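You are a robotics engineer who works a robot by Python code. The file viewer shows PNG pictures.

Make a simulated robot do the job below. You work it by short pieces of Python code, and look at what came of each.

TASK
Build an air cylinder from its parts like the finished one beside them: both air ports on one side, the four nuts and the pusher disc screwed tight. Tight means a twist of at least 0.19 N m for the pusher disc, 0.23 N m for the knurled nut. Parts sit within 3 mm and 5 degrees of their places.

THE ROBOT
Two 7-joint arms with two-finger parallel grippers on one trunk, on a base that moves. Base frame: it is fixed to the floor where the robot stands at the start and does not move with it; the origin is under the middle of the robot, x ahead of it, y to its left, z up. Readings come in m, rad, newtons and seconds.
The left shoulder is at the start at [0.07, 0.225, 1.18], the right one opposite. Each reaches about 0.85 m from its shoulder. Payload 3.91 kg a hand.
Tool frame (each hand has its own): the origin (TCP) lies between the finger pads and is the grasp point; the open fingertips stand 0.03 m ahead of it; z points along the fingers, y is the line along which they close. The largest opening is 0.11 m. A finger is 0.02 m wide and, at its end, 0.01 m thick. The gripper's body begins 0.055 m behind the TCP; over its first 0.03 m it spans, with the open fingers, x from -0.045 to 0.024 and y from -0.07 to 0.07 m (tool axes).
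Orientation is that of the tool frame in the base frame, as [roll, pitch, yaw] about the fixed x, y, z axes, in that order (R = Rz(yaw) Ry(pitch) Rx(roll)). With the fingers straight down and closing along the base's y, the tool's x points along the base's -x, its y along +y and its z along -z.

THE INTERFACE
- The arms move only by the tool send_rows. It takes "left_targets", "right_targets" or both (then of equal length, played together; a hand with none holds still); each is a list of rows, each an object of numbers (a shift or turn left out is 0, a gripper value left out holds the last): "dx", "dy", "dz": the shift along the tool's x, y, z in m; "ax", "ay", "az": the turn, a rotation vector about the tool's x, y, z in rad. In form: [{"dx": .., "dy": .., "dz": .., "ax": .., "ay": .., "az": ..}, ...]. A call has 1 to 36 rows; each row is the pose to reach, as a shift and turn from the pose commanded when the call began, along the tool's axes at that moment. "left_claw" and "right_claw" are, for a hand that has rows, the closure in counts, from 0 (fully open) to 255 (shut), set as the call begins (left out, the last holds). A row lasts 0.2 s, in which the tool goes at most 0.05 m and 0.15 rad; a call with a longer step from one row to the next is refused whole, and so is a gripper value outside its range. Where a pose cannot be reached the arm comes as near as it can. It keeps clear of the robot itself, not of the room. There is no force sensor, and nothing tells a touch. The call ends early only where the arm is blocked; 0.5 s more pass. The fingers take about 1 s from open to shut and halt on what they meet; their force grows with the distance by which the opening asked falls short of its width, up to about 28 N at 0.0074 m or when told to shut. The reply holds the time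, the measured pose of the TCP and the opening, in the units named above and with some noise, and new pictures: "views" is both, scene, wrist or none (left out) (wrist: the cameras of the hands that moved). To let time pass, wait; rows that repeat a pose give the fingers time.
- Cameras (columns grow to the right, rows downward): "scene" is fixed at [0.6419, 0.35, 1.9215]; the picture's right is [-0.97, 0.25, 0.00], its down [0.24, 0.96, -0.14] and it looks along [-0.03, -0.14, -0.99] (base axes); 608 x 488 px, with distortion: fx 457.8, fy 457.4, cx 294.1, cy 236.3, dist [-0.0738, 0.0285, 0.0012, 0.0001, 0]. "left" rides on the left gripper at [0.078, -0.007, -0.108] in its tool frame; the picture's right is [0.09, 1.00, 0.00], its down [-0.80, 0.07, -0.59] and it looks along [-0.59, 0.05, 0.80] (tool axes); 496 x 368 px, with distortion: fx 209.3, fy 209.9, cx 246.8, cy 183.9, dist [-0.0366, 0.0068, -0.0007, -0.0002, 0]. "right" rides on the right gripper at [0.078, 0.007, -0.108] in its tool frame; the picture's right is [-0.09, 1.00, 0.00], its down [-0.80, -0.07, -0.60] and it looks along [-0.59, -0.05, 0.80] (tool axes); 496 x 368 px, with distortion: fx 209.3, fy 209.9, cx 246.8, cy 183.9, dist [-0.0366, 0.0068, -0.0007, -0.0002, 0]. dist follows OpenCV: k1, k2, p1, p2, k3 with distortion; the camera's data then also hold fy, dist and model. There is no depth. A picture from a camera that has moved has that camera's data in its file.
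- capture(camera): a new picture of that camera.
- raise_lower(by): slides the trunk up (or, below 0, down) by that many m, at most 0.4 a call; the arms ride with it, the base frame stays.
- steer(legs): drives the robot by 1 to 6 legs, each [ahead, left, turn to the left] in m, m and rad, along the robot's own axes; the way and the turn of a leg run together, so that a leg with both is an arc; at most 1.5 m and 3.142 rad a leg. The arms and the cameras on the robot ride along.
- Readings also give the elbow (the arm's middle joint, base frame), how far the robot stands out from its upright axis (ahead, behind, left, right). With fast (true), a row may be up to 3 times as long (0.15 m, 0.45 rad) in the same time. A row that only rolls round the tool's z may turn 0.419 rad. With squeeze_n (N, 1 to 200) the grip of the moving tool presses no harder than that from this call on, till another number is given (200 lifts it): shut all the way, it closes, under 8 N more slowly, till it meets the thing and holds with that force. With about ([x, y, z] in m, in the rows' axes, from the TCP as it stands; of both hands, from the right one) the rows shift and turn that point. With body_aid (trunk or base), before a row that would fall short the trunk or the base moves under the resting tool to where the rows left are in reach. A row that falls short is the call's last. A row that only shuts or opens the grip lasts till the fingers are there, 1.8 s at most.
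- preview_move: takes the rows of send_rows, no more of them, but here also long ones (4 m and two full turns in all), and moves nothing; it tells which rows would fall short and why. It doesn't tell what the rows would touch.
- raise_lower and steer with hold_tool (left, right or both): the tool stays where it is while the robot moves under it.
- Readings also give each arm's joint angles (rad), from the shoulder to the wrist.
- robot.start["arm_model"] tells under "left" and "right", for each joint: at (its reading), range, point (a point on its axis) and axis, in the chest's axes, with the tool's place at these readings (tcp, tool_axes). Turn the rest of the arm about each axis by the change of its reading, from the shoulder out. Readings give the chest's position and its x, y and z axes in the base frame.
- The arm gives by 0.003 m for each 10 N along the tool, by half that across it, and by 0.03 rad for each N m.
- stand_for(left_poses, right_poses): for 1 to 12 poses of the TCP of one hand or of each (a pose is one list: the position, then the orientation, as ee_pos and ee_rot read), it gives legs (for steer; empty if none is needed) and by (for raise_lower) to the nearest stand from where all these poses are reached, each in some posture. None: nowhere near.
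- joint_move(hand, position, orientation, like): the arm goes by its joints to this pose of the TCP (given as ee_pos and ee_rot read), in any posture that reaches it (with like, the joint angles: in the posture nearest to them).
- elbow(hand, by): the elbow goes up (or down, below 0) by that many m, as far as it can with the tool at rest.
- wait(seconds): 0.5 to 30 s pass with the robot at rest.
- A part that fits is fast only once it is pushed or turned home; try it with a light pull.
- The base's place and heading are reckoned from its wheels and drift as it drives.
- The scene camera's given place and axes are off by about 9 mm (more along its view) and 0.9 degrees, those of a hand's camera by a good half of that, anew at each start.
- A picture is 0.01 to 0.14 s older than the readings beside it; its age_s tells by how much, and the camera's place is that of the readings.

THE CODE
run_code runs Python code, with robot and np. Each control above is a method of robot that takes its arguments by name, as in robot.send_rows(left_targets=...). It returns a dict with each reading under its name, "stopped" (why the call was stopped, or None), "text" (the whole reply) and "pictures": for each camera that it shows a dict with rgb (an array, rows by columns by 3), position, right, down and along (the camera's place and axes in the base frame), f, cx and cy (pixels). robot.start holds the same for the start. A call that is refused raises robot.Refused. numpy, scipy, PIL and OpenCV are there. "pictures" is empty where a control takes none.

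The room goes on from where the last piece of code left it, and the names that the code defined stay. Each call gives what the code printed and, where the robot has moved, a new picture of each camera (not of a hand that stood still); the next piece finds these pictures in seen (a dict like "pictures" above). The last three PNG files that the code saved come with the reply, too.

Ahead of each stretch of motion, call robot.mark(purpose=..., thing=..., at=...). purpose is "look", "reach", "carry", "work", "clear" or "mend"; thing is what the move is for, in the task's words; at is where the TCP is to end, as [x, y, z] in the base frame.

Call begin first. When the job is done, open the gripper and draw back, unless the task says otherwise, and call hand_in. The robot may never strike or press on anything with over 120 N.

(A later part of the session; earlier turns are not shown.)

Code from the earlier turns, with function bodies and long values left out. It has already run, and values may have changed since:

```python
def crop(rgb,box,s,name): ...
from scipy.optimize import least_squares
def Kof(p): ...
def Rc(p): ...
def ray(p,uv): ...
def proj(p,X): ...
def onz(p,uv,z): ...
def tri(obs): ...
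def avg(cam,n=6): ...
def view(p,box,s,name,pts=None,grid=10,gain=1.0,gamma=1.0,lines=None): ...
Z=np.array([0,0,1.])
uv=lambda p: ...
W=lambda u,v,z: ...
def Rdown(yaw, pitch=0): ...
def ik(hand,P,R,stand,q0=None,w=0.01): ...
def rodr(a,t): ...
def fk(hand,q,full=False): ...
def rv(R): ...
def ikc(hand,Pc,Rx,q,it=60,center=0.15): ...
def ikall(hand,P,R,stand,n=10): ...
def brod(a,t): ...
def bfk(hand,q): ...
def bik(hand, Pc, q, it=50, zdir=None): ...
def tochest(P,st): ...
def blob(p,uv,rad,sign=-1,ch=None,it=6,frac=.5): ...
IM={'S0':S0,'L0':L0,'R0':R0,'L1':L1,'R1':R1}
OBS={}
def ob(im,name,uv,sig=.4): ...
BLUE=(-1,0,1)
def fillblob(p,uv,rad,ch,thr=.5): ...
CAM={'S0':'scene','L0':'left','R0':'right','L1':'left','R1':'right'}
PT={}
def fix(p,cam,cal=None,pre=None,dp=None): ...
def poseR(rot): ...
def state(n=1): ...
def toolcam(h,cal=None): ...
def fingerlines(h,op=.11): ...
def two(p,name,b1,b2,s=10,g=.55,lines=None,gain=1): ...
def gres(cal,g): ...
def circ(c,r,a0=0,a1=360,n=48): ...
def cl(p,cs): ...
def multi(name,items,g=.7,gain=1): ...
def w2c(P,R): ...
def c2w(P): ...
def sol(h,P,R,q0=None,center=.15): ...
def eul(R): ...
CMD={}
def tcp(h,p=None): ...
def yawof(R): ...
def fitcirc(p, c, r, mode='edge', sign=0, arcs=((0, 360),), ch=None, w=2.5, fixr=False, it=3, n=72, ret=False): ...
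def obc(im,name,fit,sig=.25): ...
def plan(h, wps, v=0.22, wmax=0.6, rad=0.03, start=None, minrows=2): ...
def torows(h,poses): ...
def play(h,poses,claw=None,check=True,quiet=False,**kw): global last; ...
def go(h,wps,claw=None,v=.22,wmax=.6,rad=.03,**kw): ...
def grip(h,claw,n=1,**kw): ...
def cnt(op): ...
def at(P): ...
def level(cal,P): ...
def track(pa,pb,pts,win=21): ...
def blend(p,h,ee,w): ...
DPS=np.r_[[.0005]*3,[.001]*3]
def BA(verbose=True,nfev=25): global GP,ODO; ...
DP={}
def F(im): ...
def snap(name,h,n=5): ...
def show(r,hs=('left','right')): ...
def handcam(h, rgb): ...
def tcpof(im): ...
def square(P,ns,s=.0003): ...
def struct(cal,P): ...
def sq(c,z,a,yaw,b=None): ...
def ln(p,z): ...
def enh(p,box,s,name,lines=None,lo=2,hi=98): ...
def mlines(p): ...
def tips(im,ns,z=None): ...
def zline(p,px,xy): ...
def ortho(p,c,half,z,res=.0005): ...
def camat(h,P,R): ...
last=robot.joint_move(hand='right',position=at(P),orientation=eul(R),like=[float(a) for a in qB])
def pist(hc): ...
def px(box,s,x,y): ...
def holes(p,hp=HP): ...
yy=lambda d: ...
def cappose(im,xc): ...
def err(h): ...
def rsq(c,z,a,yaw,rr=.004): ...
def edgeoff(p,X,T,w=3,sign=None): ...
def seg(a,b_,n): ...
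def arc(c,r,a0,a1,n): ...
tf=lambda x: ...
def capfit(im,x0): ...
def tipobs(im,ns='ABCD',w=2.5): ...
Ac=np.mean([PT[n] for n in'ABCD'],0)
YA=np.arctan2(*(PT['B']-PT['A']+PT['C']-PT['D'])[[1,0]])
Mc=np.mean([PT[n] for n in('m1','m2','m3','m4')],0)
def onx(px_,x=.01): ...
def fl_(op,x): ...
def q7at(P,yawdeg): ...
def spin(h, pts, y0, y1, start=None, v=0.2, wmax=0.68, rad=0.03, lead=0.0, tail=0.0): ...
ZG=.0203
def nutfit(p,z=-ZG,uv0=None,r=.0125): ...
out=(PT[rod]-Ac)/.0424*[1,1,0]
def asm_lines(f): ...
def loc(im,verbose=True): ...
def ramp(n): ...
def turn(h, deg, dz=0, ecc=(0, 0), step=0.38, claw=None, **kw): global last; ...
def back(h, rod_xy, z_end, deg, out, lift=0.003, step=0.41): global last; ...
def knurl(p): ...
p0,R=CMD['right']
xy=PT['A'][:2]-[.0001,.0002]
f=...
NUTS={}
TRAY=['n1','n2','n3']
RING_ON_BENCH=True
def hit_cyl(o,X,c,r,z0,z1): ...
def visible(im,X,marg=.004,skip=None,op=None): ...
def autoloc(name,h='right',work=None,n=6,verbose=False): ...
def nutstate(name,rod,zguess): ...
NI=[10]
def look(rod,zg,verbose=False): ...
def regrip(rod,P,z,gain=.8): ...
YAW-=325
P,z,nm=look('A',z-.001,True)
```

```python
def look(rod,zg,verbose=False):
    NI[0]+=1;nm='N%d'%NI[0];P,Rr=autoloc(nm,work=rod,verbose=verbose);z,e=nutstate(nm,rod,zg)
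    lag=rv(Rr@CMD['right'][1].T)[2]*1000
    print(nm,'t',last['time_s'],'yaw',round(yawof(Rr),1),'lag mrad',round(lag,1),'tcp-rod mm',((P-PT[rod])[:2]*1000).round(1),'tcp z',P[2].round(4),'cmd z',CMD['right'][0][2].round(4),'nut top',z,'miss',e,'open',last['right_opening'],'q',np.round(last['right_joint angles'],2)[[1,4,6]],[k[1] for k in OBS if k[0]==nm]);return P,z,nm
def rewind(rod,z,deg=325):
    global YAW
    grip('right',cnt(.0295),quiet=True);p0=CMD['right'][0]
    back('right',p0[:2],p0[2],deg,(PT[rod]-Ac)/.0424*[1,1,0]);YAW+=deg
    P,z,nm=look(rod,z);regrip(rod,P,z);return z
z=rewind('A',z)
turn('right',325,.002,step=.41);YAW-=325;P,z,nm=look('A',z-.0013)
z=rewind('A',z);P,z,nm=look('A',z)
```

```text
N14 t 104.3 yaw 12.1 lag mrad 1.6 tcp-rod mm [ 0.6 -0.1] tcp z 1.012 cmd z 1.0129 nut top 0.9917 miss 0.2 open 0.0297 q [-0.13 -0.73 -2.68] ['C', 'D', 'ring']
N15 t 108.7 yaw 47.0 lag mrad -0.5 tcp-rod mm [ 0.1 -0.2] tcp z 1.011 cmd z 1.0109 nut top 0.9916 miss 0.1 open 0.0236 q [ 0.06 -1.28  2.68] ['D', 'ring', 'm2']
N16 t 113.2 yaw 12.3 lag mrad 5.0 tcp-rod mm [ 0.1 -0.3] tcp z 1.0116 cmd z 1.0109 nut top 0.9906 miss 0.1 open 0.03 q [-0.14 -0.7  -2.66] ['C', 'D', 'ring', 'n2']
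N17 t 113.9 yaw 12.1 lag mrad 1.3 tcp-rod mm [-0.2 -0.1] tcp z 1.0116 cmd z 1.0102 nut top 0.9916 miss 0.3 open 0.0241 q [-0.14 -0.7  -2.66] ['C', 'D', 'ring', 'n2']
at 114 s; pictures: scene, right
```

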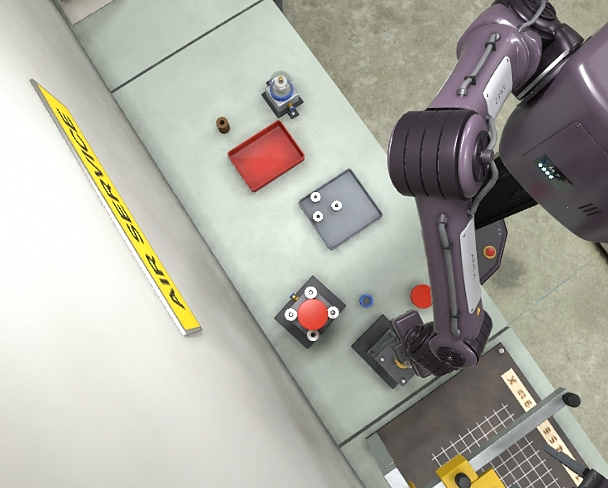

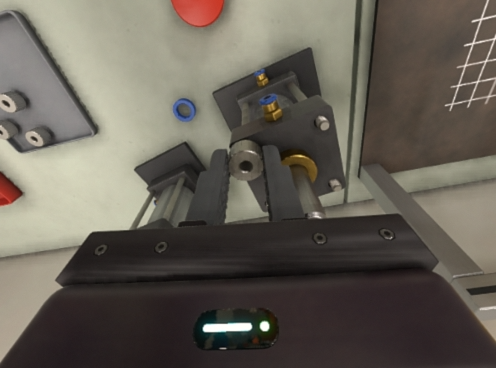

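```python
turn('right',200,.0005,step=.41);YAW-=200;P,z,nm=look('A',.991,True)
turn('right',125,.0005,step=.41);YAW-=125;P,z,nm=look('A',.9905,True)
```

```text
N18 dp [ 0.2 -0.8 -0.8 -0.2  0.   0. ] {'B': [0.0, -0.3], 'C': [0.2, 0.0], 'ring': [-0.2, 0.3]}
N18 t 116.5 yaw 171.8 lag mrad -3.3 tcp-rod mm [0.1 0.1] tcp z 1.0113 cmd z 1.0097 nut top 0.9918 miss 0.1 open 0.0242 q [ 0.04 -1.23  0.52] ['B', 'C', 'ring']
N19 dp [-0.4 -0.8 -0.7 -0.7  0.2  0.3] {'D': [-0.1, -0.4], 'ring': [-0.1, 0.0], 'm2': [0.1, 0.2]}
N19 t 118.5 yaw 46.7 lag mrad -5.1 tcp-rod mm [ 0.2 -0.1] tcp z 1.0104 cmd z 1.0092 nut top 0.9909 miss 0.1 open 0.0242 q [ 0.06 -1.28  2.68] ['D', 'ring', 'm2']
at 118 s; pictures: scene, right
```

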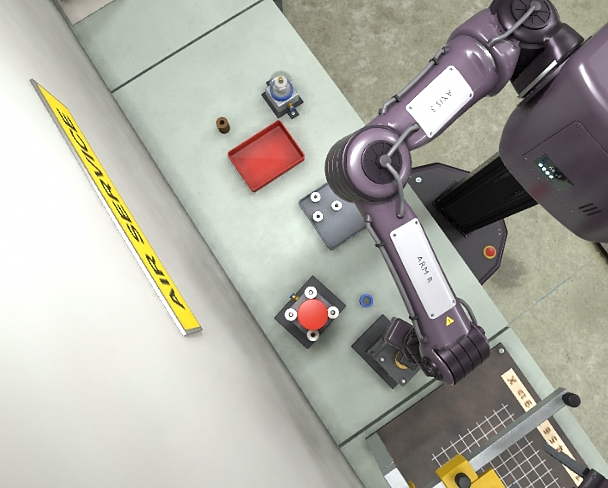

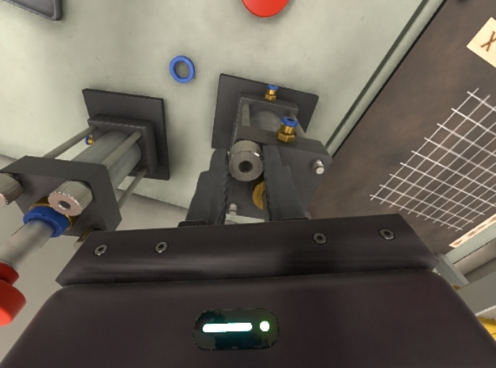

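```python
z=rewind('A',.9905)
for k in range(3):
    turn('right',108,.0004,step=.41);YAW-=108;P,z,nm=look('A',.990,True)
    if abs(DP[nm][5])>.004: break
```

```text
N20 t 122.8 yaw 12.0 lag mrad -0.5 tcp-rod mm [1.  0.5] tcp z 1.0115 cmd z 1.0092 nut top 0.9898 miss 0.1 open 0.0288 q [-0.14 -0.7  -2.66] ['C', 'D', 'ring', 'n2']
N21 dp [-0.   0.6  0.   0.4  0.3 -0.1] {'B': [0.3, 0.1], 'D': [-0.2, -0.1], 'm3': [-0.3, -0.4]}
N21 t 125.3 yaw -95.7 lag mrad 4.7 tcp-rod mm [-0.5 -0.8] tcp z 1.0102 cmd z 1.0074 nut top 0.9888 miss 0.1 open 0.0238 q [ 0.01 -1.13 -1.03] ['B', 'D', 'm3']
N22 dp [ 0.1  0.  -0.1  0.1 -0.1  0.1] {'B': [-0.1, -0.1], 'C': [0.1, 0.1], 'ring': [-0.1, 0.1]}
N22 t 127.0 yaw 156.7 lag mrad 11.8 tcp-rod mm [-0.9  0.3] tcp z 1.0094 cmd z 1.007 nut top 0.9906 miss 0.2 open 0.0235 q [ 0.05 -1.25  0.78] ['B', 'C', 'ring']
N23 dp [-0.7 -0.5 -0.1 -0.4  0.3 -0. ] {'D': [0.0, -0.1], 'ring': [0.1, -0.1], 'm2': [-0.2, -0.0]}
N23 t 128.8 yaw 48.6 lag mrad 11.2 tcp-rod mm [0.1 0.1] tcp z 1.0083 cmd z 1.0066 nut top 0.9899 miss 0.0 open 0.0242 q [ 0.05 -1.25  2.66] ['D', 'ring', 'm2']
at 129 s; pictures: scene
```

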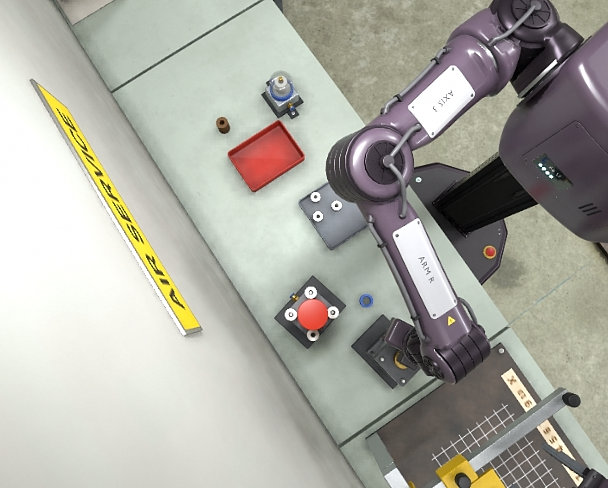

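```python
multi('a.png',[(F('L2'),(280,90,496,230),4),(F('L1'),(160,40,250,210),4)],g=.8)
multi('b.png',[(F('S0'),(380,400,520,488),6),(F('R1'),(440,140,496,225),6)],g=.8)
```

```text
at 129 s; pictures: a.png, b.png
```

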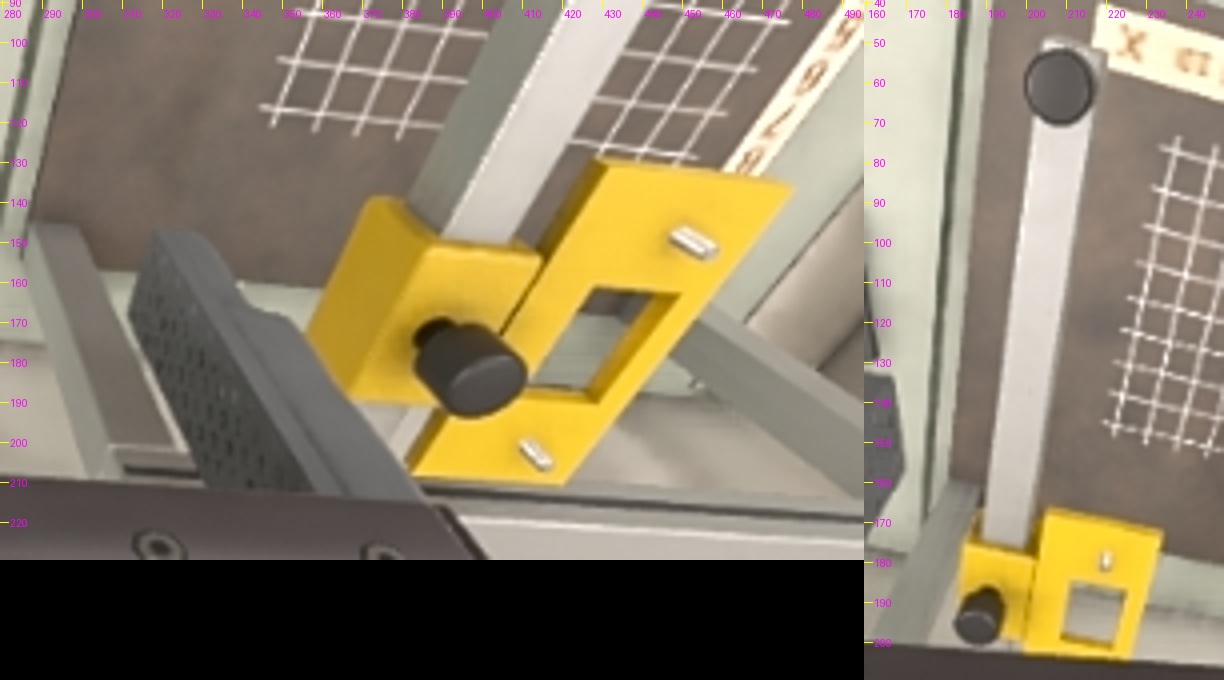

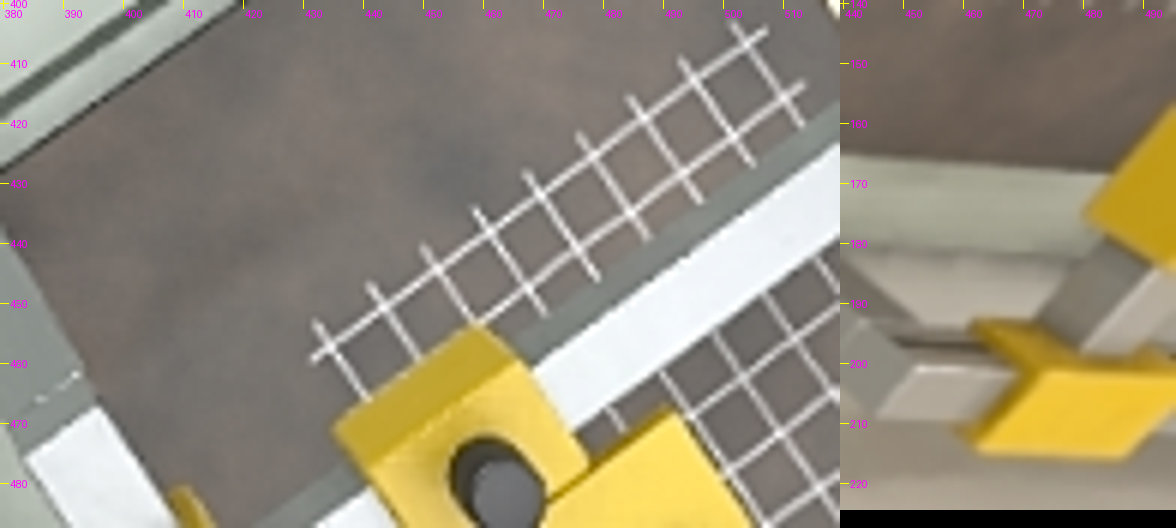

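```python
for k,o in {'knob':[('L2',px((280,90),4,488,388)),('S0',px((380,400),6,505,495)),('L1',px((160,40),4,977-864,630))],'yellow':[('L2',px((280,90),4,420,252)),('S0',px((380,400),6,520,362)),('L1',px((160,40),4,964-864,543))],'knob2':[('S0',(572,400)),('L1',px((160,40),4,1060-864,90))],'beam':[('S0',px((380,400),6,100,408)),('R1',px((440,140),6,915-840,368))]}.items():
    X,e=tri([(F(i),p) for i,p in o]);print(k,uv(X),e)
print(uv(PT['C']),uv(PT['D']))
NUTS['A']=.9898;PT['NA']=np.r_[PT['A'][:2],.9898]
def fetch(n,frm,ypick,high=False):
    global YAW
    g=np.r_[PT[n][:2],PT[n][2]+ZG];p0=CMD['right'][0];o=(PT[frm]-Ac)/.0424*[1,1,0]
    robot.mark(purpose='clear',thing='knurled nut',at=at(np.r_[p0[:2],1.045]))
    play('right',[(p0+[0,0,.002],CMD['right'][1])],check=False,quiet=True,claw=cnt(.0295)) if False else grip('right',cnt(.0295),quiet=True)
    if high: pts=[np.r_[p0[:2],1.11],W(.54,.2,1.10),np.r_[g[:2],.92],g];lead=.075
    else: pts=[np.r_[p0[:2],1.05],np.r_[p0[:2],1.05]+o*.07,np.r_[g[:2],.91],g];lead=.06
    ps=spin('right',pts,YAW,ypick,lead=lead,tail=.03,rad=.02);YAW=ypick
    k=next(i for i,(P,R) in enumerate(ps) if np.linalg.norm(P[:2]-Ac[:2])>.09)+1
    pv=robot.preview_move(right_targets=torows('right',ps))['text']
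    if 'every row' not in pv: print(pv);return
    robot.mark(purpose='reach',thing='knurled nut',at=at(g))
    play('right',ps[:k],quiet=True,check=False);play('right',ps[k:],claw=cnt(.042),check=False) if False else None
    return ps,k
```

```text
knob [0.6622 0.5433 1.0772] [array([-0.3,  0. ]), array([0.2, 0.7]), array([-0.3, -0.4])]
yellow [0.634  0.527  1.0456] [array([ 1.5, -1. ]), array([-0.9, -0.2]), array([-0.1,  0.3])]
knob2 [0.4099 0.5452 1.063 ] [array([-0. ,  0.2]), array([-0.1, -0.3])]
beam [0.7489 0.4674 1.0439] [array([-0.5, -0.1]), array([ 0.5, -0.2])]
[0.6429 0.363  0.9768] [0.5842 0.3516 0.9766]
at 129 s; pictures: none, as the robot has not moved
```

```python
def fetch(n,frm,ypick,high=False):
    global YAW
    g=np.r_[PT[n][:2],PT[n][2]+ZG];p0,R=CMD['right'];o=(PT[frm]-Ac)/.0424*[1,1,0];p1=p0+[0,0,.003]
    if high: pts=[np.r_[p0[:2],1.11],W(.54,.2,1.10),np.r_[g[:2],.92],g];lead=.085
    else: pts=[np.r_[p0[:2],1.05],np.r_[p0[:2],1.05]+o*.07,np.r_[g[:2],.91],g];lead=.07
    ps=spin('right',pts,YAW,ypick,lead=lead,tail=.03,rad=.02)
    pv=robot.preview_move(right_targets=torows('right',ps[:36]))['text']
    if 'every row' not in pv: print(pv);return
    robot.mark(purpose='clear',thing='knurled nut',at=at(p0));grip('right',cnt(.040),quiet=True)
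    robot.mark(purpose='reach',thing='knurled nut',at=at(g))
    play('right',ps,check=False);YAW=ypick;TRAY.remove(n)
    NI[0]+=1;f=snap('N%d'%NI[0],'right',5);a,b_=nutfit(f);print(len(ps),a,b_);return a,b_
print(q7at([*PT['n3'][:2],.844],205),q7at([*PT['C'][:2],1.02],357))
a,b_=fetch('n3','A',205)
```

```text
-0.7902087924303167 -2.8068804134362164
t 135.6 stopped None chest [0.0905, 0.2192, 1.327]
right tcp [0.5063 0.1456 0.8448] yaw -155.15 open 0.0402 q [1.367, 1.044, -2.154, 1.957, -0.878, -0.361, -0.686]
   err mm [0.24 0.68 0.38] rot mrad [-0.6 -0.7 -2.6]
25 (array([ 0.001 , -0.0004, -0.0203]), 0.00496, 0.04, 72) (array([ 0.0009, -0.0004, -0.0203]), 0.01196, 0.14, 71)
at 136 s; pictures: scene, right
```

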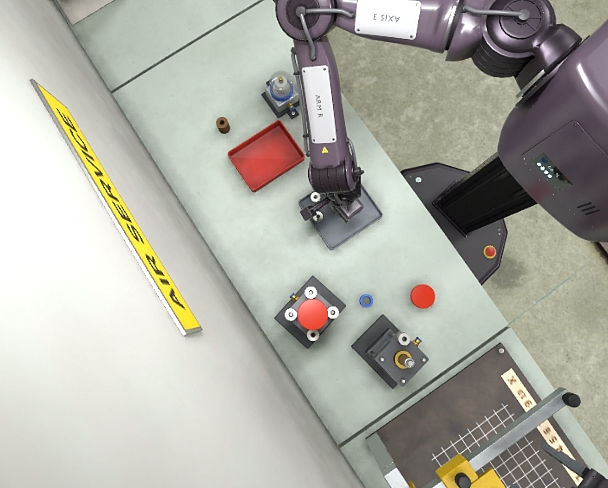

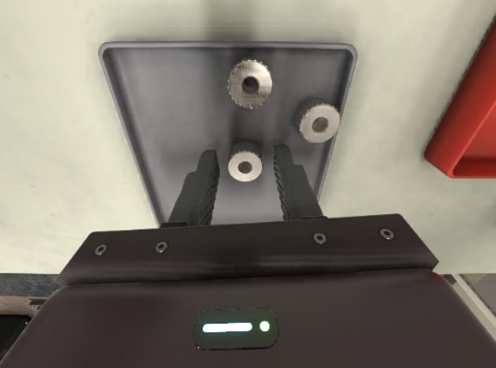

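```python
def deliver(rod,Y0,high):
    global YAW,ECC
    grip('right',255,quiet=True);print('open',last['right_opening'])
    if not .0225<last['right_opening']<.0255: return
    NI[0]+=1;f=snap('N%d'%NI[0],'right',5);a,b_=nutfit(f);ECC=a[0][:2]
    off=rodr(Z,np.radians(Y0))@np.r_[ECC,0];tgt=np.r_[PT[rod][:2]-off[:2]-[.0002,.0002],1.022];o=(PT[rod]-Ac)/.0424*[1,1,0];p0=CMD['right'][0]
    if high: pts=[np.r_[p0[:2],.91],W(.56,.19,1.105),np.r_[tgt[:2],1.105]+o*.008,np.r_[tgt[:2],1.045]+o*.004,tgt];tail=.07
    else: pts=[np.r_[p0[:2],.90],np.r_[tgt[:2],1.045]+o*.07,np.r_[tgt[:2],1.045]+o*.003,tgt];tail=.03
    ps=spin('right',pts,YAW,Y0,lead=.03,tail=tail,rad=.02)
    robot.mark(purpose='carry',thing='knurled nut',at=at(tgt))
    if play('right',ps) is None: return
    YAW=Y0;NI[0]+=1;nm='N%d'%NI[0];P,Rr=autoloc(nm,work=rod,n=8,verbose=True);f=F(nm);a,b_=nutfit(f);print(a,b_);ECC=a[0][:2]
    nb=P+Rr@np.array([-ECC[0],ECC[1],ZG+.022]);print('nut bottom - rod tip mm',(nb-PT[rod])*1000)
    view(f,(120,60,370,230),5,'a.png',gamma=.8,lines=asm_lines(f));return nb
nb=deliver('C',358,True)
```

```text
open 0.0238
t 142.4 stopped None chest [0.0906, 0.2224, 1.3291]
right tcp [0.4856 0.5557 1.0224] yaw -2.0 open 0.0236 q [1.883, -0.293, -2.255, 1.129, -0.948, 0.581, -2.663]
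   err mm [ 0.88 -0.04  0.43] rot mrad [5.3 1.5 0.1]
N26 dp [-0.5 -0.6  0.  -0.3  0.3 -0.1] {'NA': [0.1, 0.0], 'D': [-0.2, -0.1]}
(array([ 0.0002,  0.0003, -0.0203]), 0.00438, 0.13, 70) (array([-0.0005,  0.0003, -0.0203]), 0.01167, 0.33, 45)
nut bottom - rod tip mm [-0.5011 -0.3191  3.3617]
at 142 s; pictures: scene, right, a.png
```

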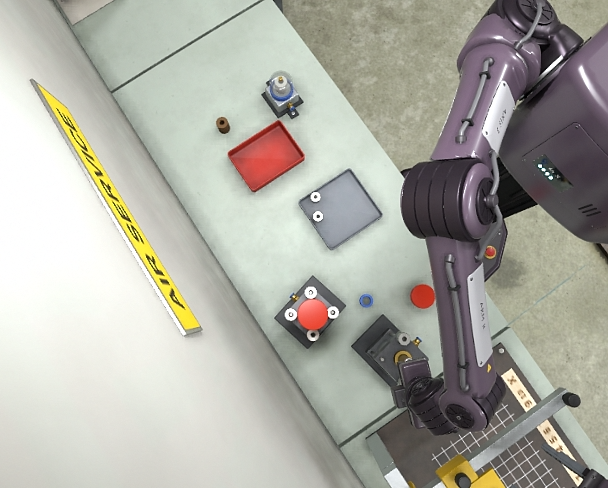

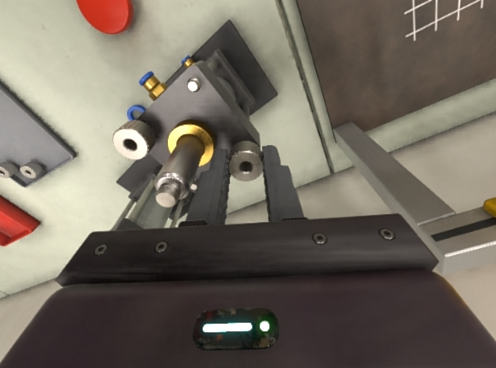

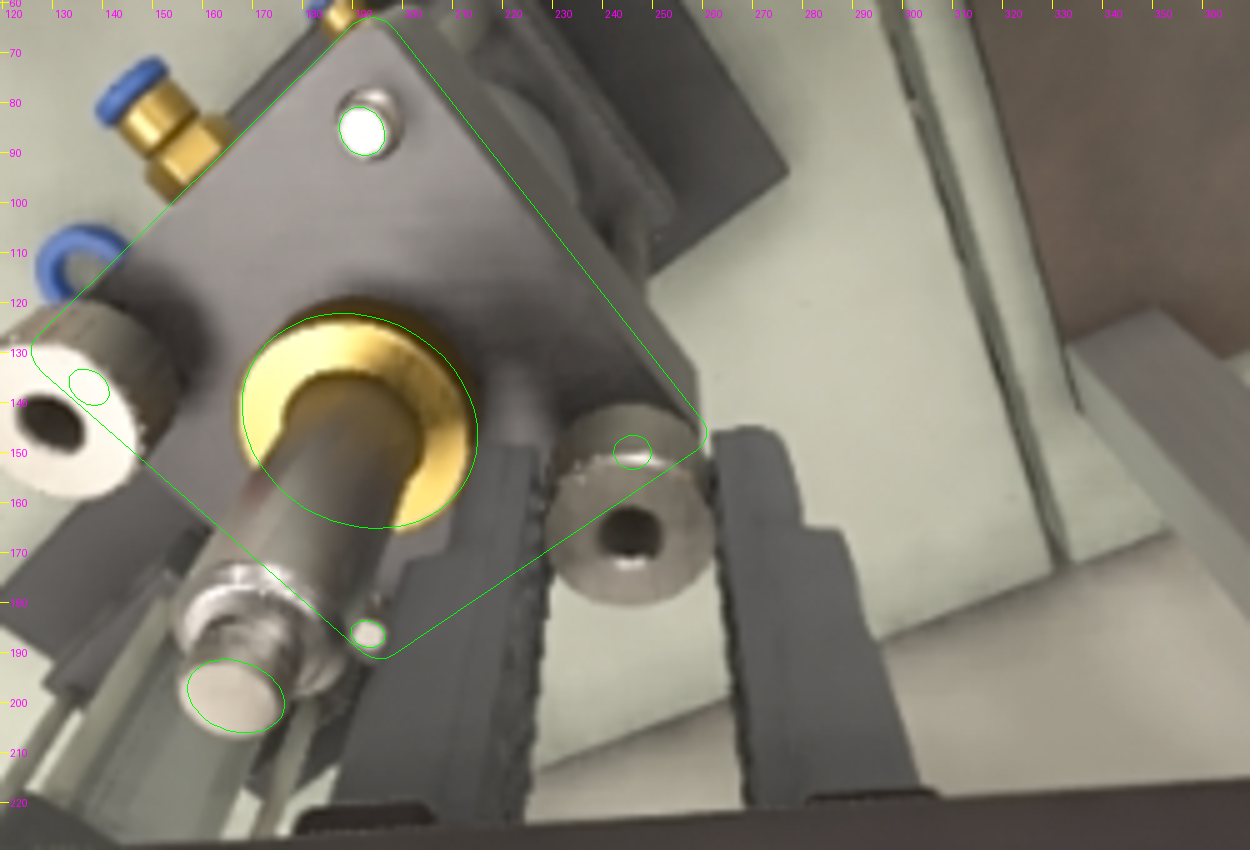

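```python
def start(rod,nb,d=None,deg=325):
    global YAW
    p0,R=CMD['right'];d=np.r_[(PT[rod]-nb)[:2],0] if d is None else np.r_[d,0];dz=nb[2]-PT[rod][2]+.0042
    robot.mark(purpose='carry',thing='knurled nut',at=at(p0+d-[0,0,dz]))
    go('right',[(p0+d+[0,0,-.0015],R),(p0+d-[0,0,dz],R)],v=.015,rad=.001,quiet=True)
    P,z,nm=look(rod,.9953)
    if P[2]>1.0172: print('not down');return
    robot.mark(purpose='work',thing='knurled nut',at=at(np.r_[PT[rod][:2],1.01]))
    turn('right',deg,.0018,tuple(ECC),step=.41);YAW-=deg;P,z,nm=look(rod,.994);return z
ECC=np.array([.0007,.0002]);z=start('C',nb,[.0002,.0003])
```

```text
N27 t 143.7 yaw -2.0 lag mrad 0.4 tcp-rod mm [-0.7 -0.2] tcp z 1.0155 cmd z 1.0144 nut top 0.9943 miss 0.1 open 0.0236 q [-0.3  -0.94 -2.66] ['NA', 'D', 'n2']
N28 t 147.2 yaw 32.7 lag mrad -5.7 tcp-rod mm [-0.7 -0.4] tcp z 1.015 cmd z 1.0126 nut top 0.9942 miss 0.4 open 0.0236 q [-0.23 -1.37  2.66] ['NA', 'D']
at 147 s; pictures: scene, right
```

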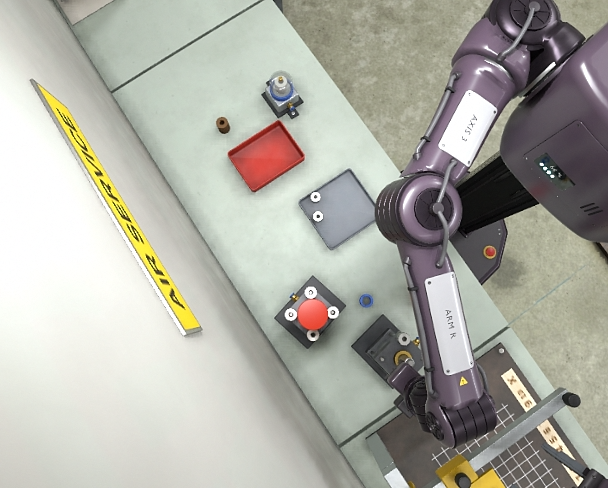

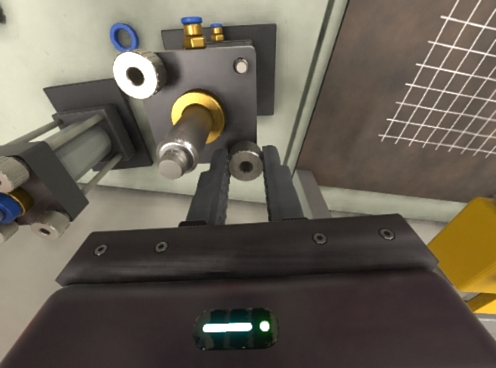

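```python
def rewind(rod,tot,deg=325):
    global YAW
    zp=max(.9898,.9953-tot/360*.00135);ze=max(zp+ZG+.0003,1.0115)
    grip('right',cnt(.0295),quiet=True);p0=CMD['right'][0]
    back('right',p0[:2],ze,deg,(PT[rod]-Ac)/.0424*[1,1,0]);YAW+=deg
    P,z,nm=look(rod,zp);p0,R=CMD['right'];d=np.r_[np.clip((PT[rod]-P)[:2]*.8,-.0015,.0015),0]
    if np.linalg.norm(d)>.0004: play('right',[(p0+d,R)],claw=255,check=False,quiet=True)
    if last['right_opening']>.0245: grip('right',255,quiet=True)
    return z
def stroke(rod,tot,deg=325):
    global YAW
    z=rewind(rod,tot,deg);dz=min(.0016,max(.0004,CMD['right'][0][2]-1.0102))
    turn('right',deg,dz,step=.41);YAW-=deg;look(rod,max(.9898,.9953-(tot+deg)/360*.00135));return tot+deg
tot=325
for k in range(3):
    tot=stroke('C',tot,330)
    if last['stopped']: break
```

```text
Traceback (most recent call last):
  File "code80", line 17, in <module>
    tot=stroke('C',tot,330)
  File "code80", line 13, in stroke
    z=rewind(rod,tot,deg);dz=min(.0016,max(.0004,CMD['right'][0][2]-1.0102))
  File "code80", line 6, in rewind
    back('right',p0[:2],ze,deg,(PT[rod]-Ac)/.0424*[1,1,0]);YAW+=deg
    ~~~~^^^^^^^^^^^^^^^^^^^^^^^^^^^^^^^^^^^^^^^^^^^^^^^^^^
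  File "code70", line 9, in back
    last=robot.send_rows(**{h+'_targets':rows});CMD[h]=(Pe,R0_@rodr(Z,a))
Refused: row 2 steps farther than a row can; nothing moved
at 148 s; pictures: scene, right
```

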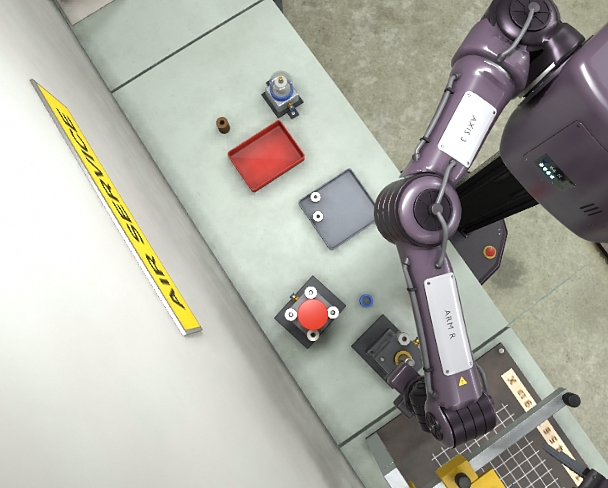

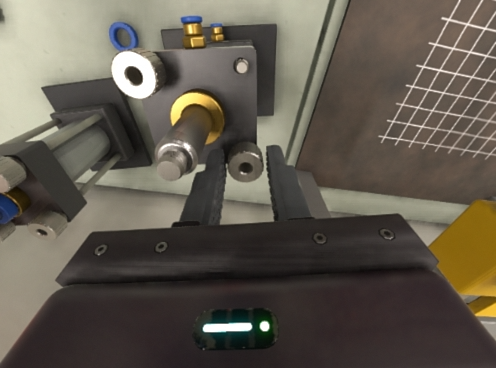

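```python
def back(h,rod_xy,z_end,deg,out,lift=.002,step=.41):
    global last
    P0,R0_=CMD[h];a=-np.radians(deg);n=int(np.ceil(abs(a)/step+1.5));s=ramp(n);Pe=np.r_[rod_xy,z_end];rows=[];Pp=P0
    for i,t in enumerate(s):
        b=np.clip((n-1-i)/2,0,1);want=Pe+b*(out*.0007+Z*lift);dv=want-Pp;Pp=Pp+dv*min(1,.0016/max(1e-9,np.linalg.norm(dv)));d=R0_.T@(Pp-P0)
        rows.append({'dx':float(d[0]),'dy':float(d[1]),'dz':float(d[2]),'az':float(a*t)})
    last=robot.send_rows(**{h+'_targets':rows});CMD[h]=(Pp,R0_@rodr(Z,a))
    if last['stopped']: print('STOPPED',last['text'])
def rewind(rod,tot,deg=325):
    global YAW
    zp=max(.9898,.9953-tot/360*.00135);ze=max(zp+ZG+.0003,1.0115)
    if last['right_opening']<.027: grip('right',cnt(.0295),quiet=True)
    p0=CMD['right'][0]
    back('right',p0[:2],ze,deg,(PT[rod]-Ac)/.0424*[1,1,0]);YAW+=deg
    P,z,nm=look(rod,zp);p0,R=CMD['right'];d=np.r_[np.clip((PT[rod]-P)[:2]*.8,-.0015,.0015),0]
    if np.linalg.norm(d)>.0004: play('right',[(p0+d,R)],claw=255,check=False,quiet=True)
    if last['right_opening']>.0245: grip('right',255,quiet=True)
    return z
for k in range(3):
    tot=stroke('C',tot,330)
    if last['stopped']: break
```

```text
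N29 t 151.7 yaw 3.3 lag mrad 5.5 tcp-rod mm [-1.  -0.8] tcp z 1.0142 cmd z 1.0147 nut top 0.9932 miss 0.0 open 0.0296 q [-0.3  -0.94 -2.76] ['NA', 'D']
N30 t 156.0 yaw 32.7 lag mrad -5.3 tcp-rod mm [-0.  -0.1] tcp z 1.0138 cmd z 1.0131 nut top 0.9932 miss 0.0 open 0.0234 q [-0.23 -1.37  2.65] ['NA', 'D']
N31 t 160.8 yaw 2.9 lag mrad -2.1 tcp-rod mm [-0.1  0.5] tcp z 1.014 cmd z 1.0134 nut top 0.9925 miss 0.2 open 0.0293 q [-0.31 -0.97 -2.78] ['NA', 'D']
N32 t 165.4 yaw 32.7 lag mrad -4.5 tcp-rod mm [0.2 0.1] tcp z 1.0127 cmd z 1.0118 nut top 0.9918 miss 0.3 open 0.0234 q [-0.24 -1.33  2.7 ] ['NA', 'D']
N33 t 170.0 yaw 3.0 lag mrad -0.9 tcp-rod mm [ 0.4 -0.1] tcp z 1.0122 cmd z 1.0122 nut top 0.9907 miss 0.0 open 0.0292 q [-0.32 -0.94 -2.76] ['NA', 'D']
N34 t 174.3 yaw 33.2 lag mrad 3.7 tcp-rod mm [0.2 0. ] tcp z 1.0115 cmd z 1.0106 nut top 0.9913 miss 0.1 open 0.0235 q [-0.24 -1.35  2.67] ['NA', 'D']
at 174 s; pictures: scene, right
```

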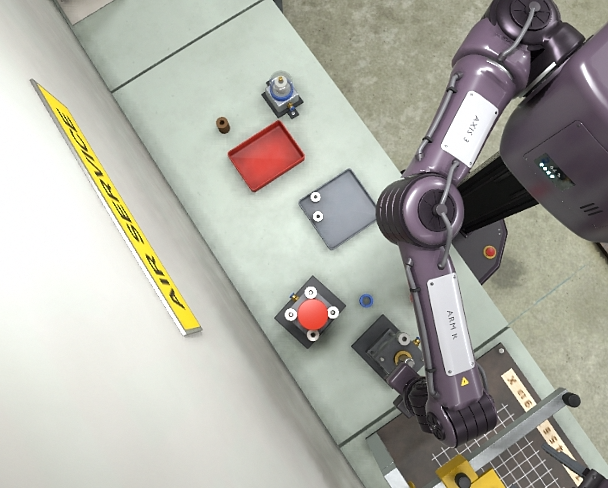

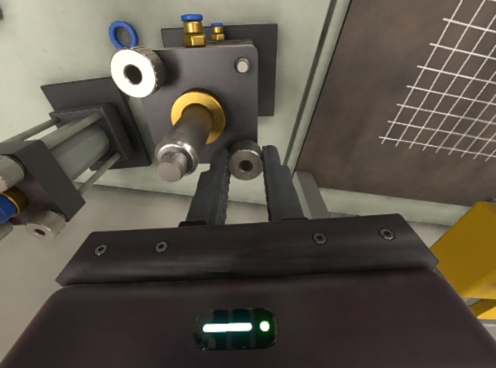

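```python
tot=stroke('C',tot,220)
```

```text
N35 no features
N35 t 177.9 yaw -107.0 lag mrad 0.7 tcp-rod mm [-0.   0.6] tcp z 1.0121 cmd z 1.0115 nut top 0.9911 miss 0.3 open 0.0294 q [-0.28 -1.12 -0.98] []
N36 t 181.9 yaw 32.8 lag mrad -3.1 tcp-rod mm [0.2 0. ] tcp z 1.0111 cmd z 1.0102 nut top 0.9907 miss 0.2 open 0.0235 q [-0.24 -1.32  2.69] ['D']
at 182 s; pictures: scene
```

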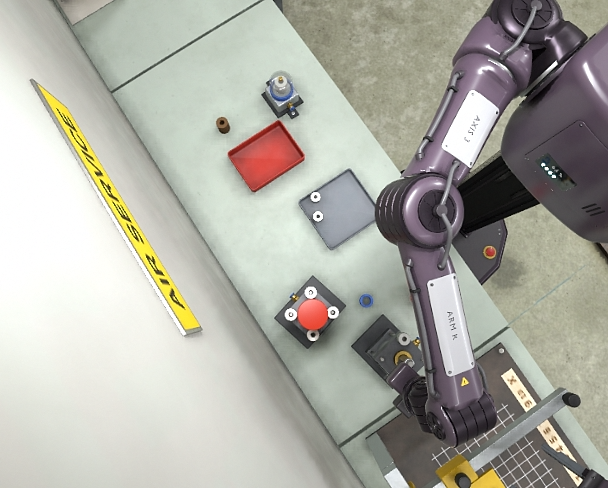

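```python
tot=stroke('C',tot,250)
f=F('N%d'%NI[0]);view(f,(100,20,300,200),6,'a.png',gamma=.8,lines=asm_lines(f)+cl(f,[(*PT['NA'],.0048),(*PT['C'][:2],.9898,.0048),(*PT['C'][:2],.9898,.012)]))
fl=snap('L17','left',6);view(fl,(200,100,280,190),9,'b.png',gamma=.8)
```

```text
N37 t 185.9 yaw -76.9 lag mrad 1.7 tcp-rod mm [-0.4 -0. ] tcp z 1.0111 cmd z 1.0115 nut top 0.99 miss 0.0 open 0.0295 q [-0.28 -1.11 -1.5 ] ['D']
N38 t 189.7 yaw 32.8 lag mrad -3.4 tcp-rod mm [-0.5 -0.5] tcp z 1.0098 cmd z 1.0102 nut top 0.9903 miss 0.0 open 0.0238 q [-0.24 -1.32  2.69] ['NA', 'D']
at 190 s; pictures: scene, a.png, b.png
```

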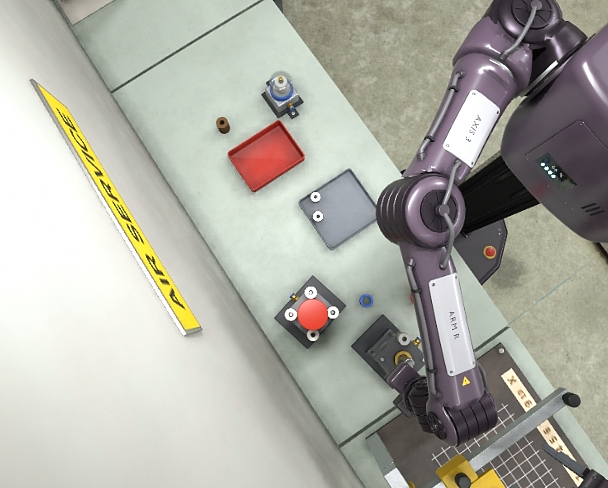

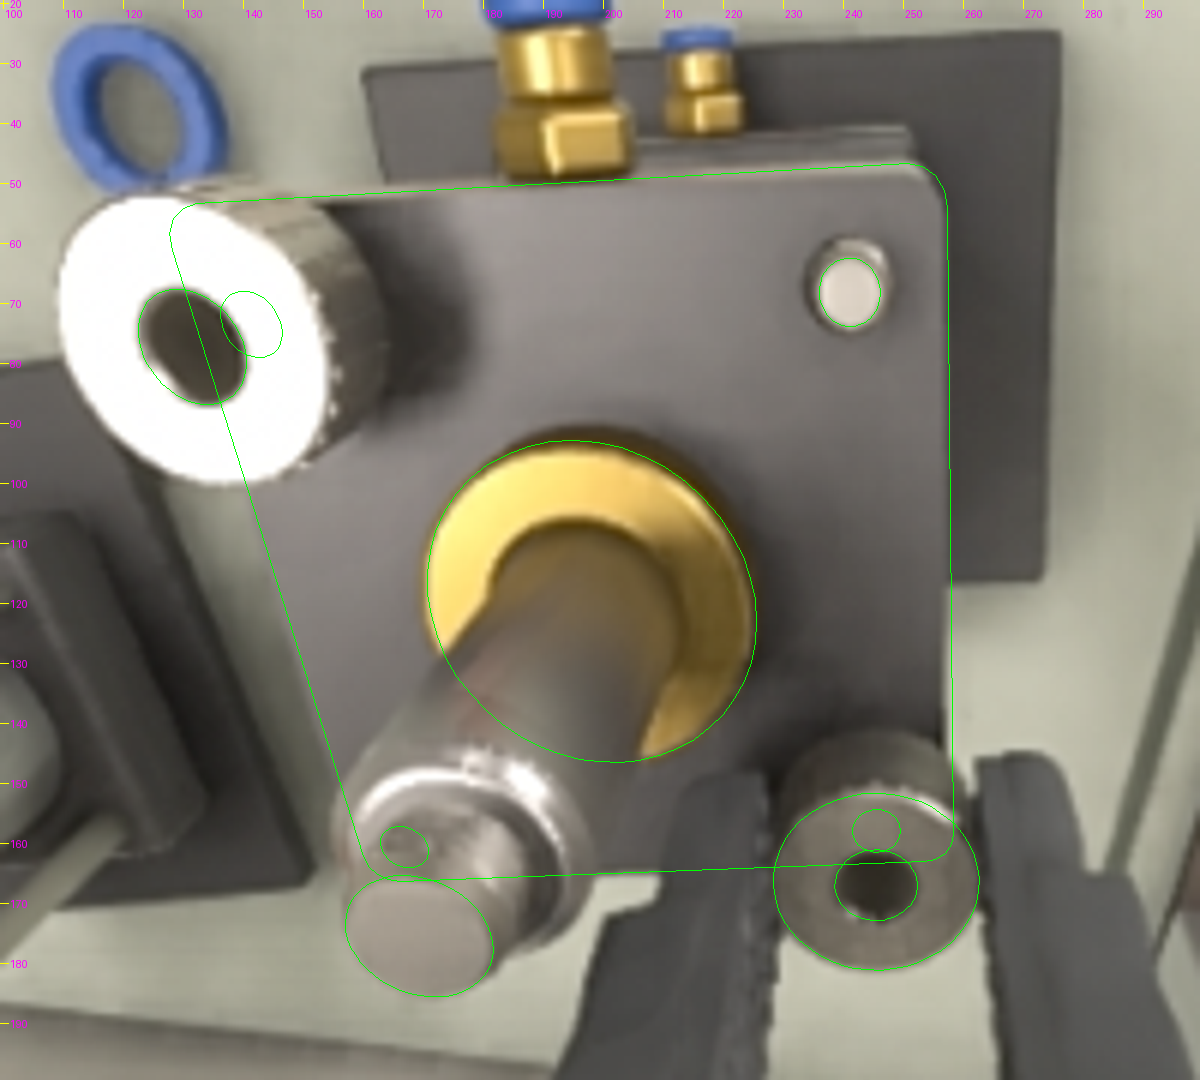

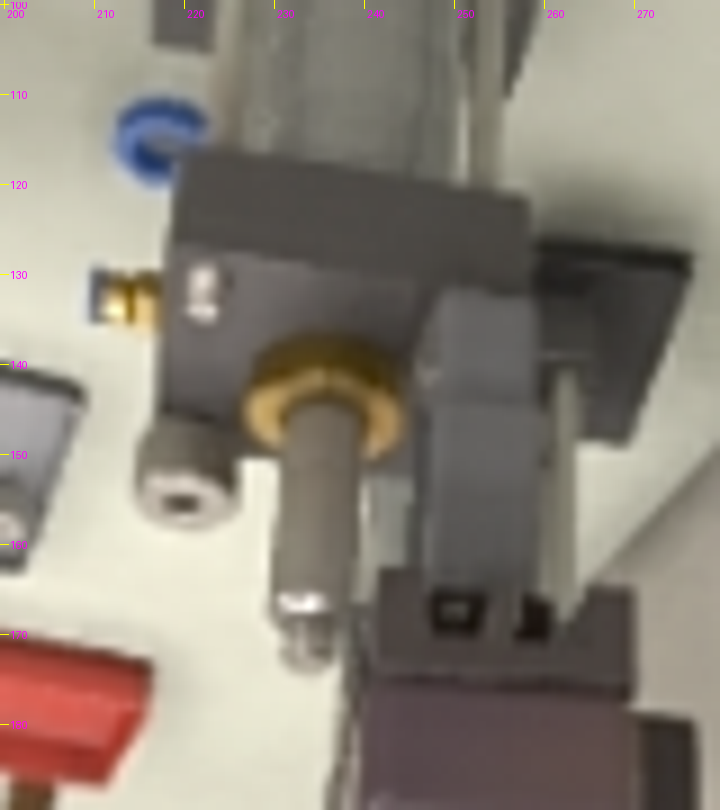

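```python
z=rewind('C',tot,250);P,z,nm=look('C',.99)
for k in range(2):
    turn('right',125,.0005,step=.41);YAW-=125;tot+=125;P,z,nm=look('C',.99)
```

```text
N39 t 193.7 yaw -77.0 lag mrad -0.8 tcp-rod mm [-0.4 -0.3] tcp z 1.0123 cmd z 1.0115 nut top 0.9904 miss 0.2 open 0.0296 q [-0.28 -1.08 -1.48] ['D']
N40 t 194.4 yaw -77.0 lag mrad -0.8 tcp-rod mm [-0.  -0.3] tcp z 1.0109 cmd z 1.0115 nut top 0.9904 miss 0.1 open 0.0239 q [-0.29 -1.08 -1.48] ['D']
N41 t 196.7 yaw 157.6 lag mrad -6.4 tcp-rod mm [ 0.4 -0.1] tcp z 1.0106 cmd z 1.011 nut top 0.99 miss 0.0 open 0.0238 q [-0.24 -1.29  0.53] ['NA', 'B']
N42 t 198.4 yaw 33.1 lag mrad 1.3 tcp-rod mm [-0.3 -0.4] tcp z 1.0105 cmd z 1.0105 nut top 0.9901 miss 0.2 open 0.0239 q [-0.24 -1.36  2.64] ['NA', 'D']
at 198 s; pictures: scene
```

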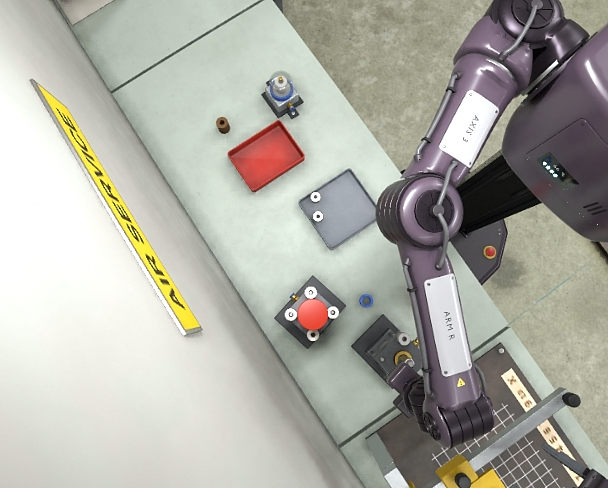

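```python
def rel(ims,ref,rod,pts,zref):
    fr=F(ref);X=[];T=[]
    for x,t in pts: X.append(x);T.append(t)
    X=np.concatenate(X);T=np.concatenate(T);E0,n0,o0,s0,g0=edgeoff(fr,X,T,w=1.5)
    Xn,Tn=[np.concatenate(k) for k in zip(arc([0,0,0],.0046,0,350,24),arc([0,0,0],.012,0,350,36))]
    cn=np.r_[PT[rod][:2],zref];E1,n1,o1,s1,g1=edgeoff(fr,Xn+cn,Tn,w=1.5)
    for im in ims:
        d=DP.get(im,np.zeros(6)).copy()
        for w in(2.5,1.5):
            f=fix(IM[im],'right',dp=d);E,nn,o,s,_=edgeoff(f,X,T,w=w,sign=g0);ok=(s>3)&(s0>3)&(abs(o0)<1.3)
            so=least_squares(lambda y:np.r_[(((E-proj(fix(IM[im],'right',dp=y),X))*nn).sum(1)-o0)[ok]/.15,y/DPS/2],d,x_scale=.001,loss='cauchy');d=so.x
        f=fix(IM[im],'right',dp=d);z=zline(f,proj(f,fitcirc(f,onz(f,blob(f,proj(f,cn)[0],9),zref),.0048,'edge',1,w=2)[0])[0],cn[:2])[0]
        for w in(2,1.2):
            E,nn,o,s,_=edgeoff(f,Xn+np.r_[cn[:2],z],Tn,w=w,sign=g1);k=(s>3)&(s1>3)&(abs(o1)<1.2)
            sz=least_squares(lambda y:(((E-proj(f,Xn+np.r_[cn[:2],y[0]]))*nn).sum(1)-o1)[k]/.15,[z],x_scale=.001,loss='cauchy');z=sz.x[0]
        Rr=Rc(f)@Rc(toolcam('right')).T;P=f['position']-Rr@toolcam('right')['position']
        print(im,'nut z %.5f'%z,'tcp',P.round(5),'yaw %.3f'%yawof(Rr),'res',np.median(abs(so.fun[:-6])*.15).round(3),ok.sum(),np.median(abs(sz.fun)*.15).round(3))
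cor=sq(Ac,.9677,.04,YA)
def part(a,b_,t0,t1,n): return seg(a+(b_-a)*t0,a+(b_-a)*t1,n)
ptsC=[arc(PT['NA'],.0048,0,345,24),arc(PT['NA'],.012,0,350,30),arc(PT['D'],.003,0,330,12),arc([*Ac[:2],.9795],.018,100,330,24),arc([*Ac[:2],1.0436],.005,0,340,16),part(cor[2],cor[3],.3,.92,12),part(cor[3],cor[0],.08,.35,6),part(cor[0],cor[1],.35,.7,8)]
rel(['N28','N30','N32','N34','N36','N38','N42'],'N38','C',ptsC,.9902)
multi('a.png',[(IM[i],(222,132,268,188),6) for i in('N32','N34','N36','N38','N42')],g=1,gain=1.6)
```

```text
N28 nut z 0.99415 tcp [0.4851 0.5561 1.0144] yaw 32.648 res 0.207 127 0.41
N30 nut z 0.99255 tcp [0.4859 0.5564 1.0132] yaw 32.673 res 0.208 126 0.398
N32 nut z 0.99159 tcp [0.486  0.5565 1.0122] yaw 32.749 res 0.217 126 0.354
N34 nut z 0.99093 tcp [0.4858 0.5562 1.0111] yaw 33.239 res 0.141 127 0.171
N36 nut z 0.99022 tcp [0.4862 0.556  1.0102] yaw 32.872 res 0.069 127 0.082
N38 nut z 0.99024 tcp [0.4853 0.5554 1.0098] yaw 32.804 res 0.002 130 0.024
N42 nut z 0.99024 tcp [0.4854 0.5555 1.0103] yaw 33.162 res 0.077 129 0.083
at 198 s; pictures: a.png
```

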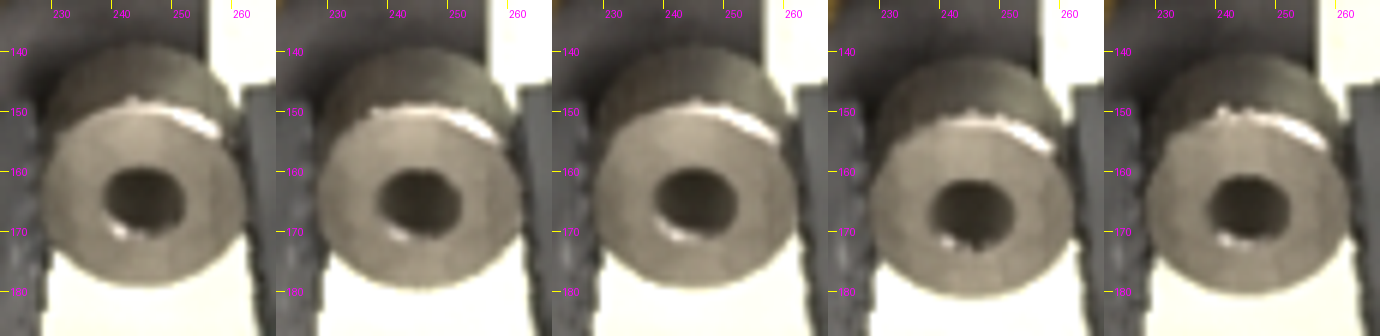

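```python
for k in range(3):
    P0,R0_=CMD['right'];play('right',[(P0,R0_@rodr(Z,np.radians(5)))],check=False,quiet=True);YAW-=5;tot+=5;P,z,nm=look('C',.99)
    print('   read lag',(rv(poseR(last['right_ee_rot'])@CMD['right'][1].T)*1000).round(1),last['right_joint angles'])
multi('a.png',[(IM['N%d'%i],(222,132,268,188),7) for i in range(NI[0]-3,NI[0]+1)],g=1,gain=1.6)
```

```text
N43 t 199.2 yaw 28.1 lag mrad 0.9 tcp-rod mm [ 0.2 -0.1] tcp z 1.0104 cmd z 1.0105 nut top 0.9904 miss 0.0 open 0.0237 q [-0.23 -1.37  2.73] ['NA', 'D']
   read lag [ 3.7 -1.4  0.9] [1.55, -0.227, -1.81, 0.899, -1.367, 0.122, 2.73]
N44 t 199.7 yaw 23.5 lag mrad 9.6 tcp-rod mm [-0.4 -0.4] tcp z 1.0107 cmd z 1.0105 nut top 0.9903 miss 0.2 open 0.0237 q [-0.22 -1.38  2.8 ] ['D', 'm2']
   read lag [ 1.9 -0.3  9.2] [1.541, -0.225, -1.792, 0.895, -1.379, 0.106, 2.8]
N45 t 200.2 yaw 18.5 lag mrad 7.9 tcp-rod mm [ 0.  -0.3] tcp z 1.0104 cmd z 1.0105 nut top 0.9893 miss 0.1 open 0.0239 q [-0.23 -1.39  2.88] ['NA', 'D']
   read lag [-0.6 -3.3  6.4] [1.532, -0.227, -1.775, 0.883, -1.389, 0.091, 2.876]
at 200 s; pictures: scene, right, a.png
```

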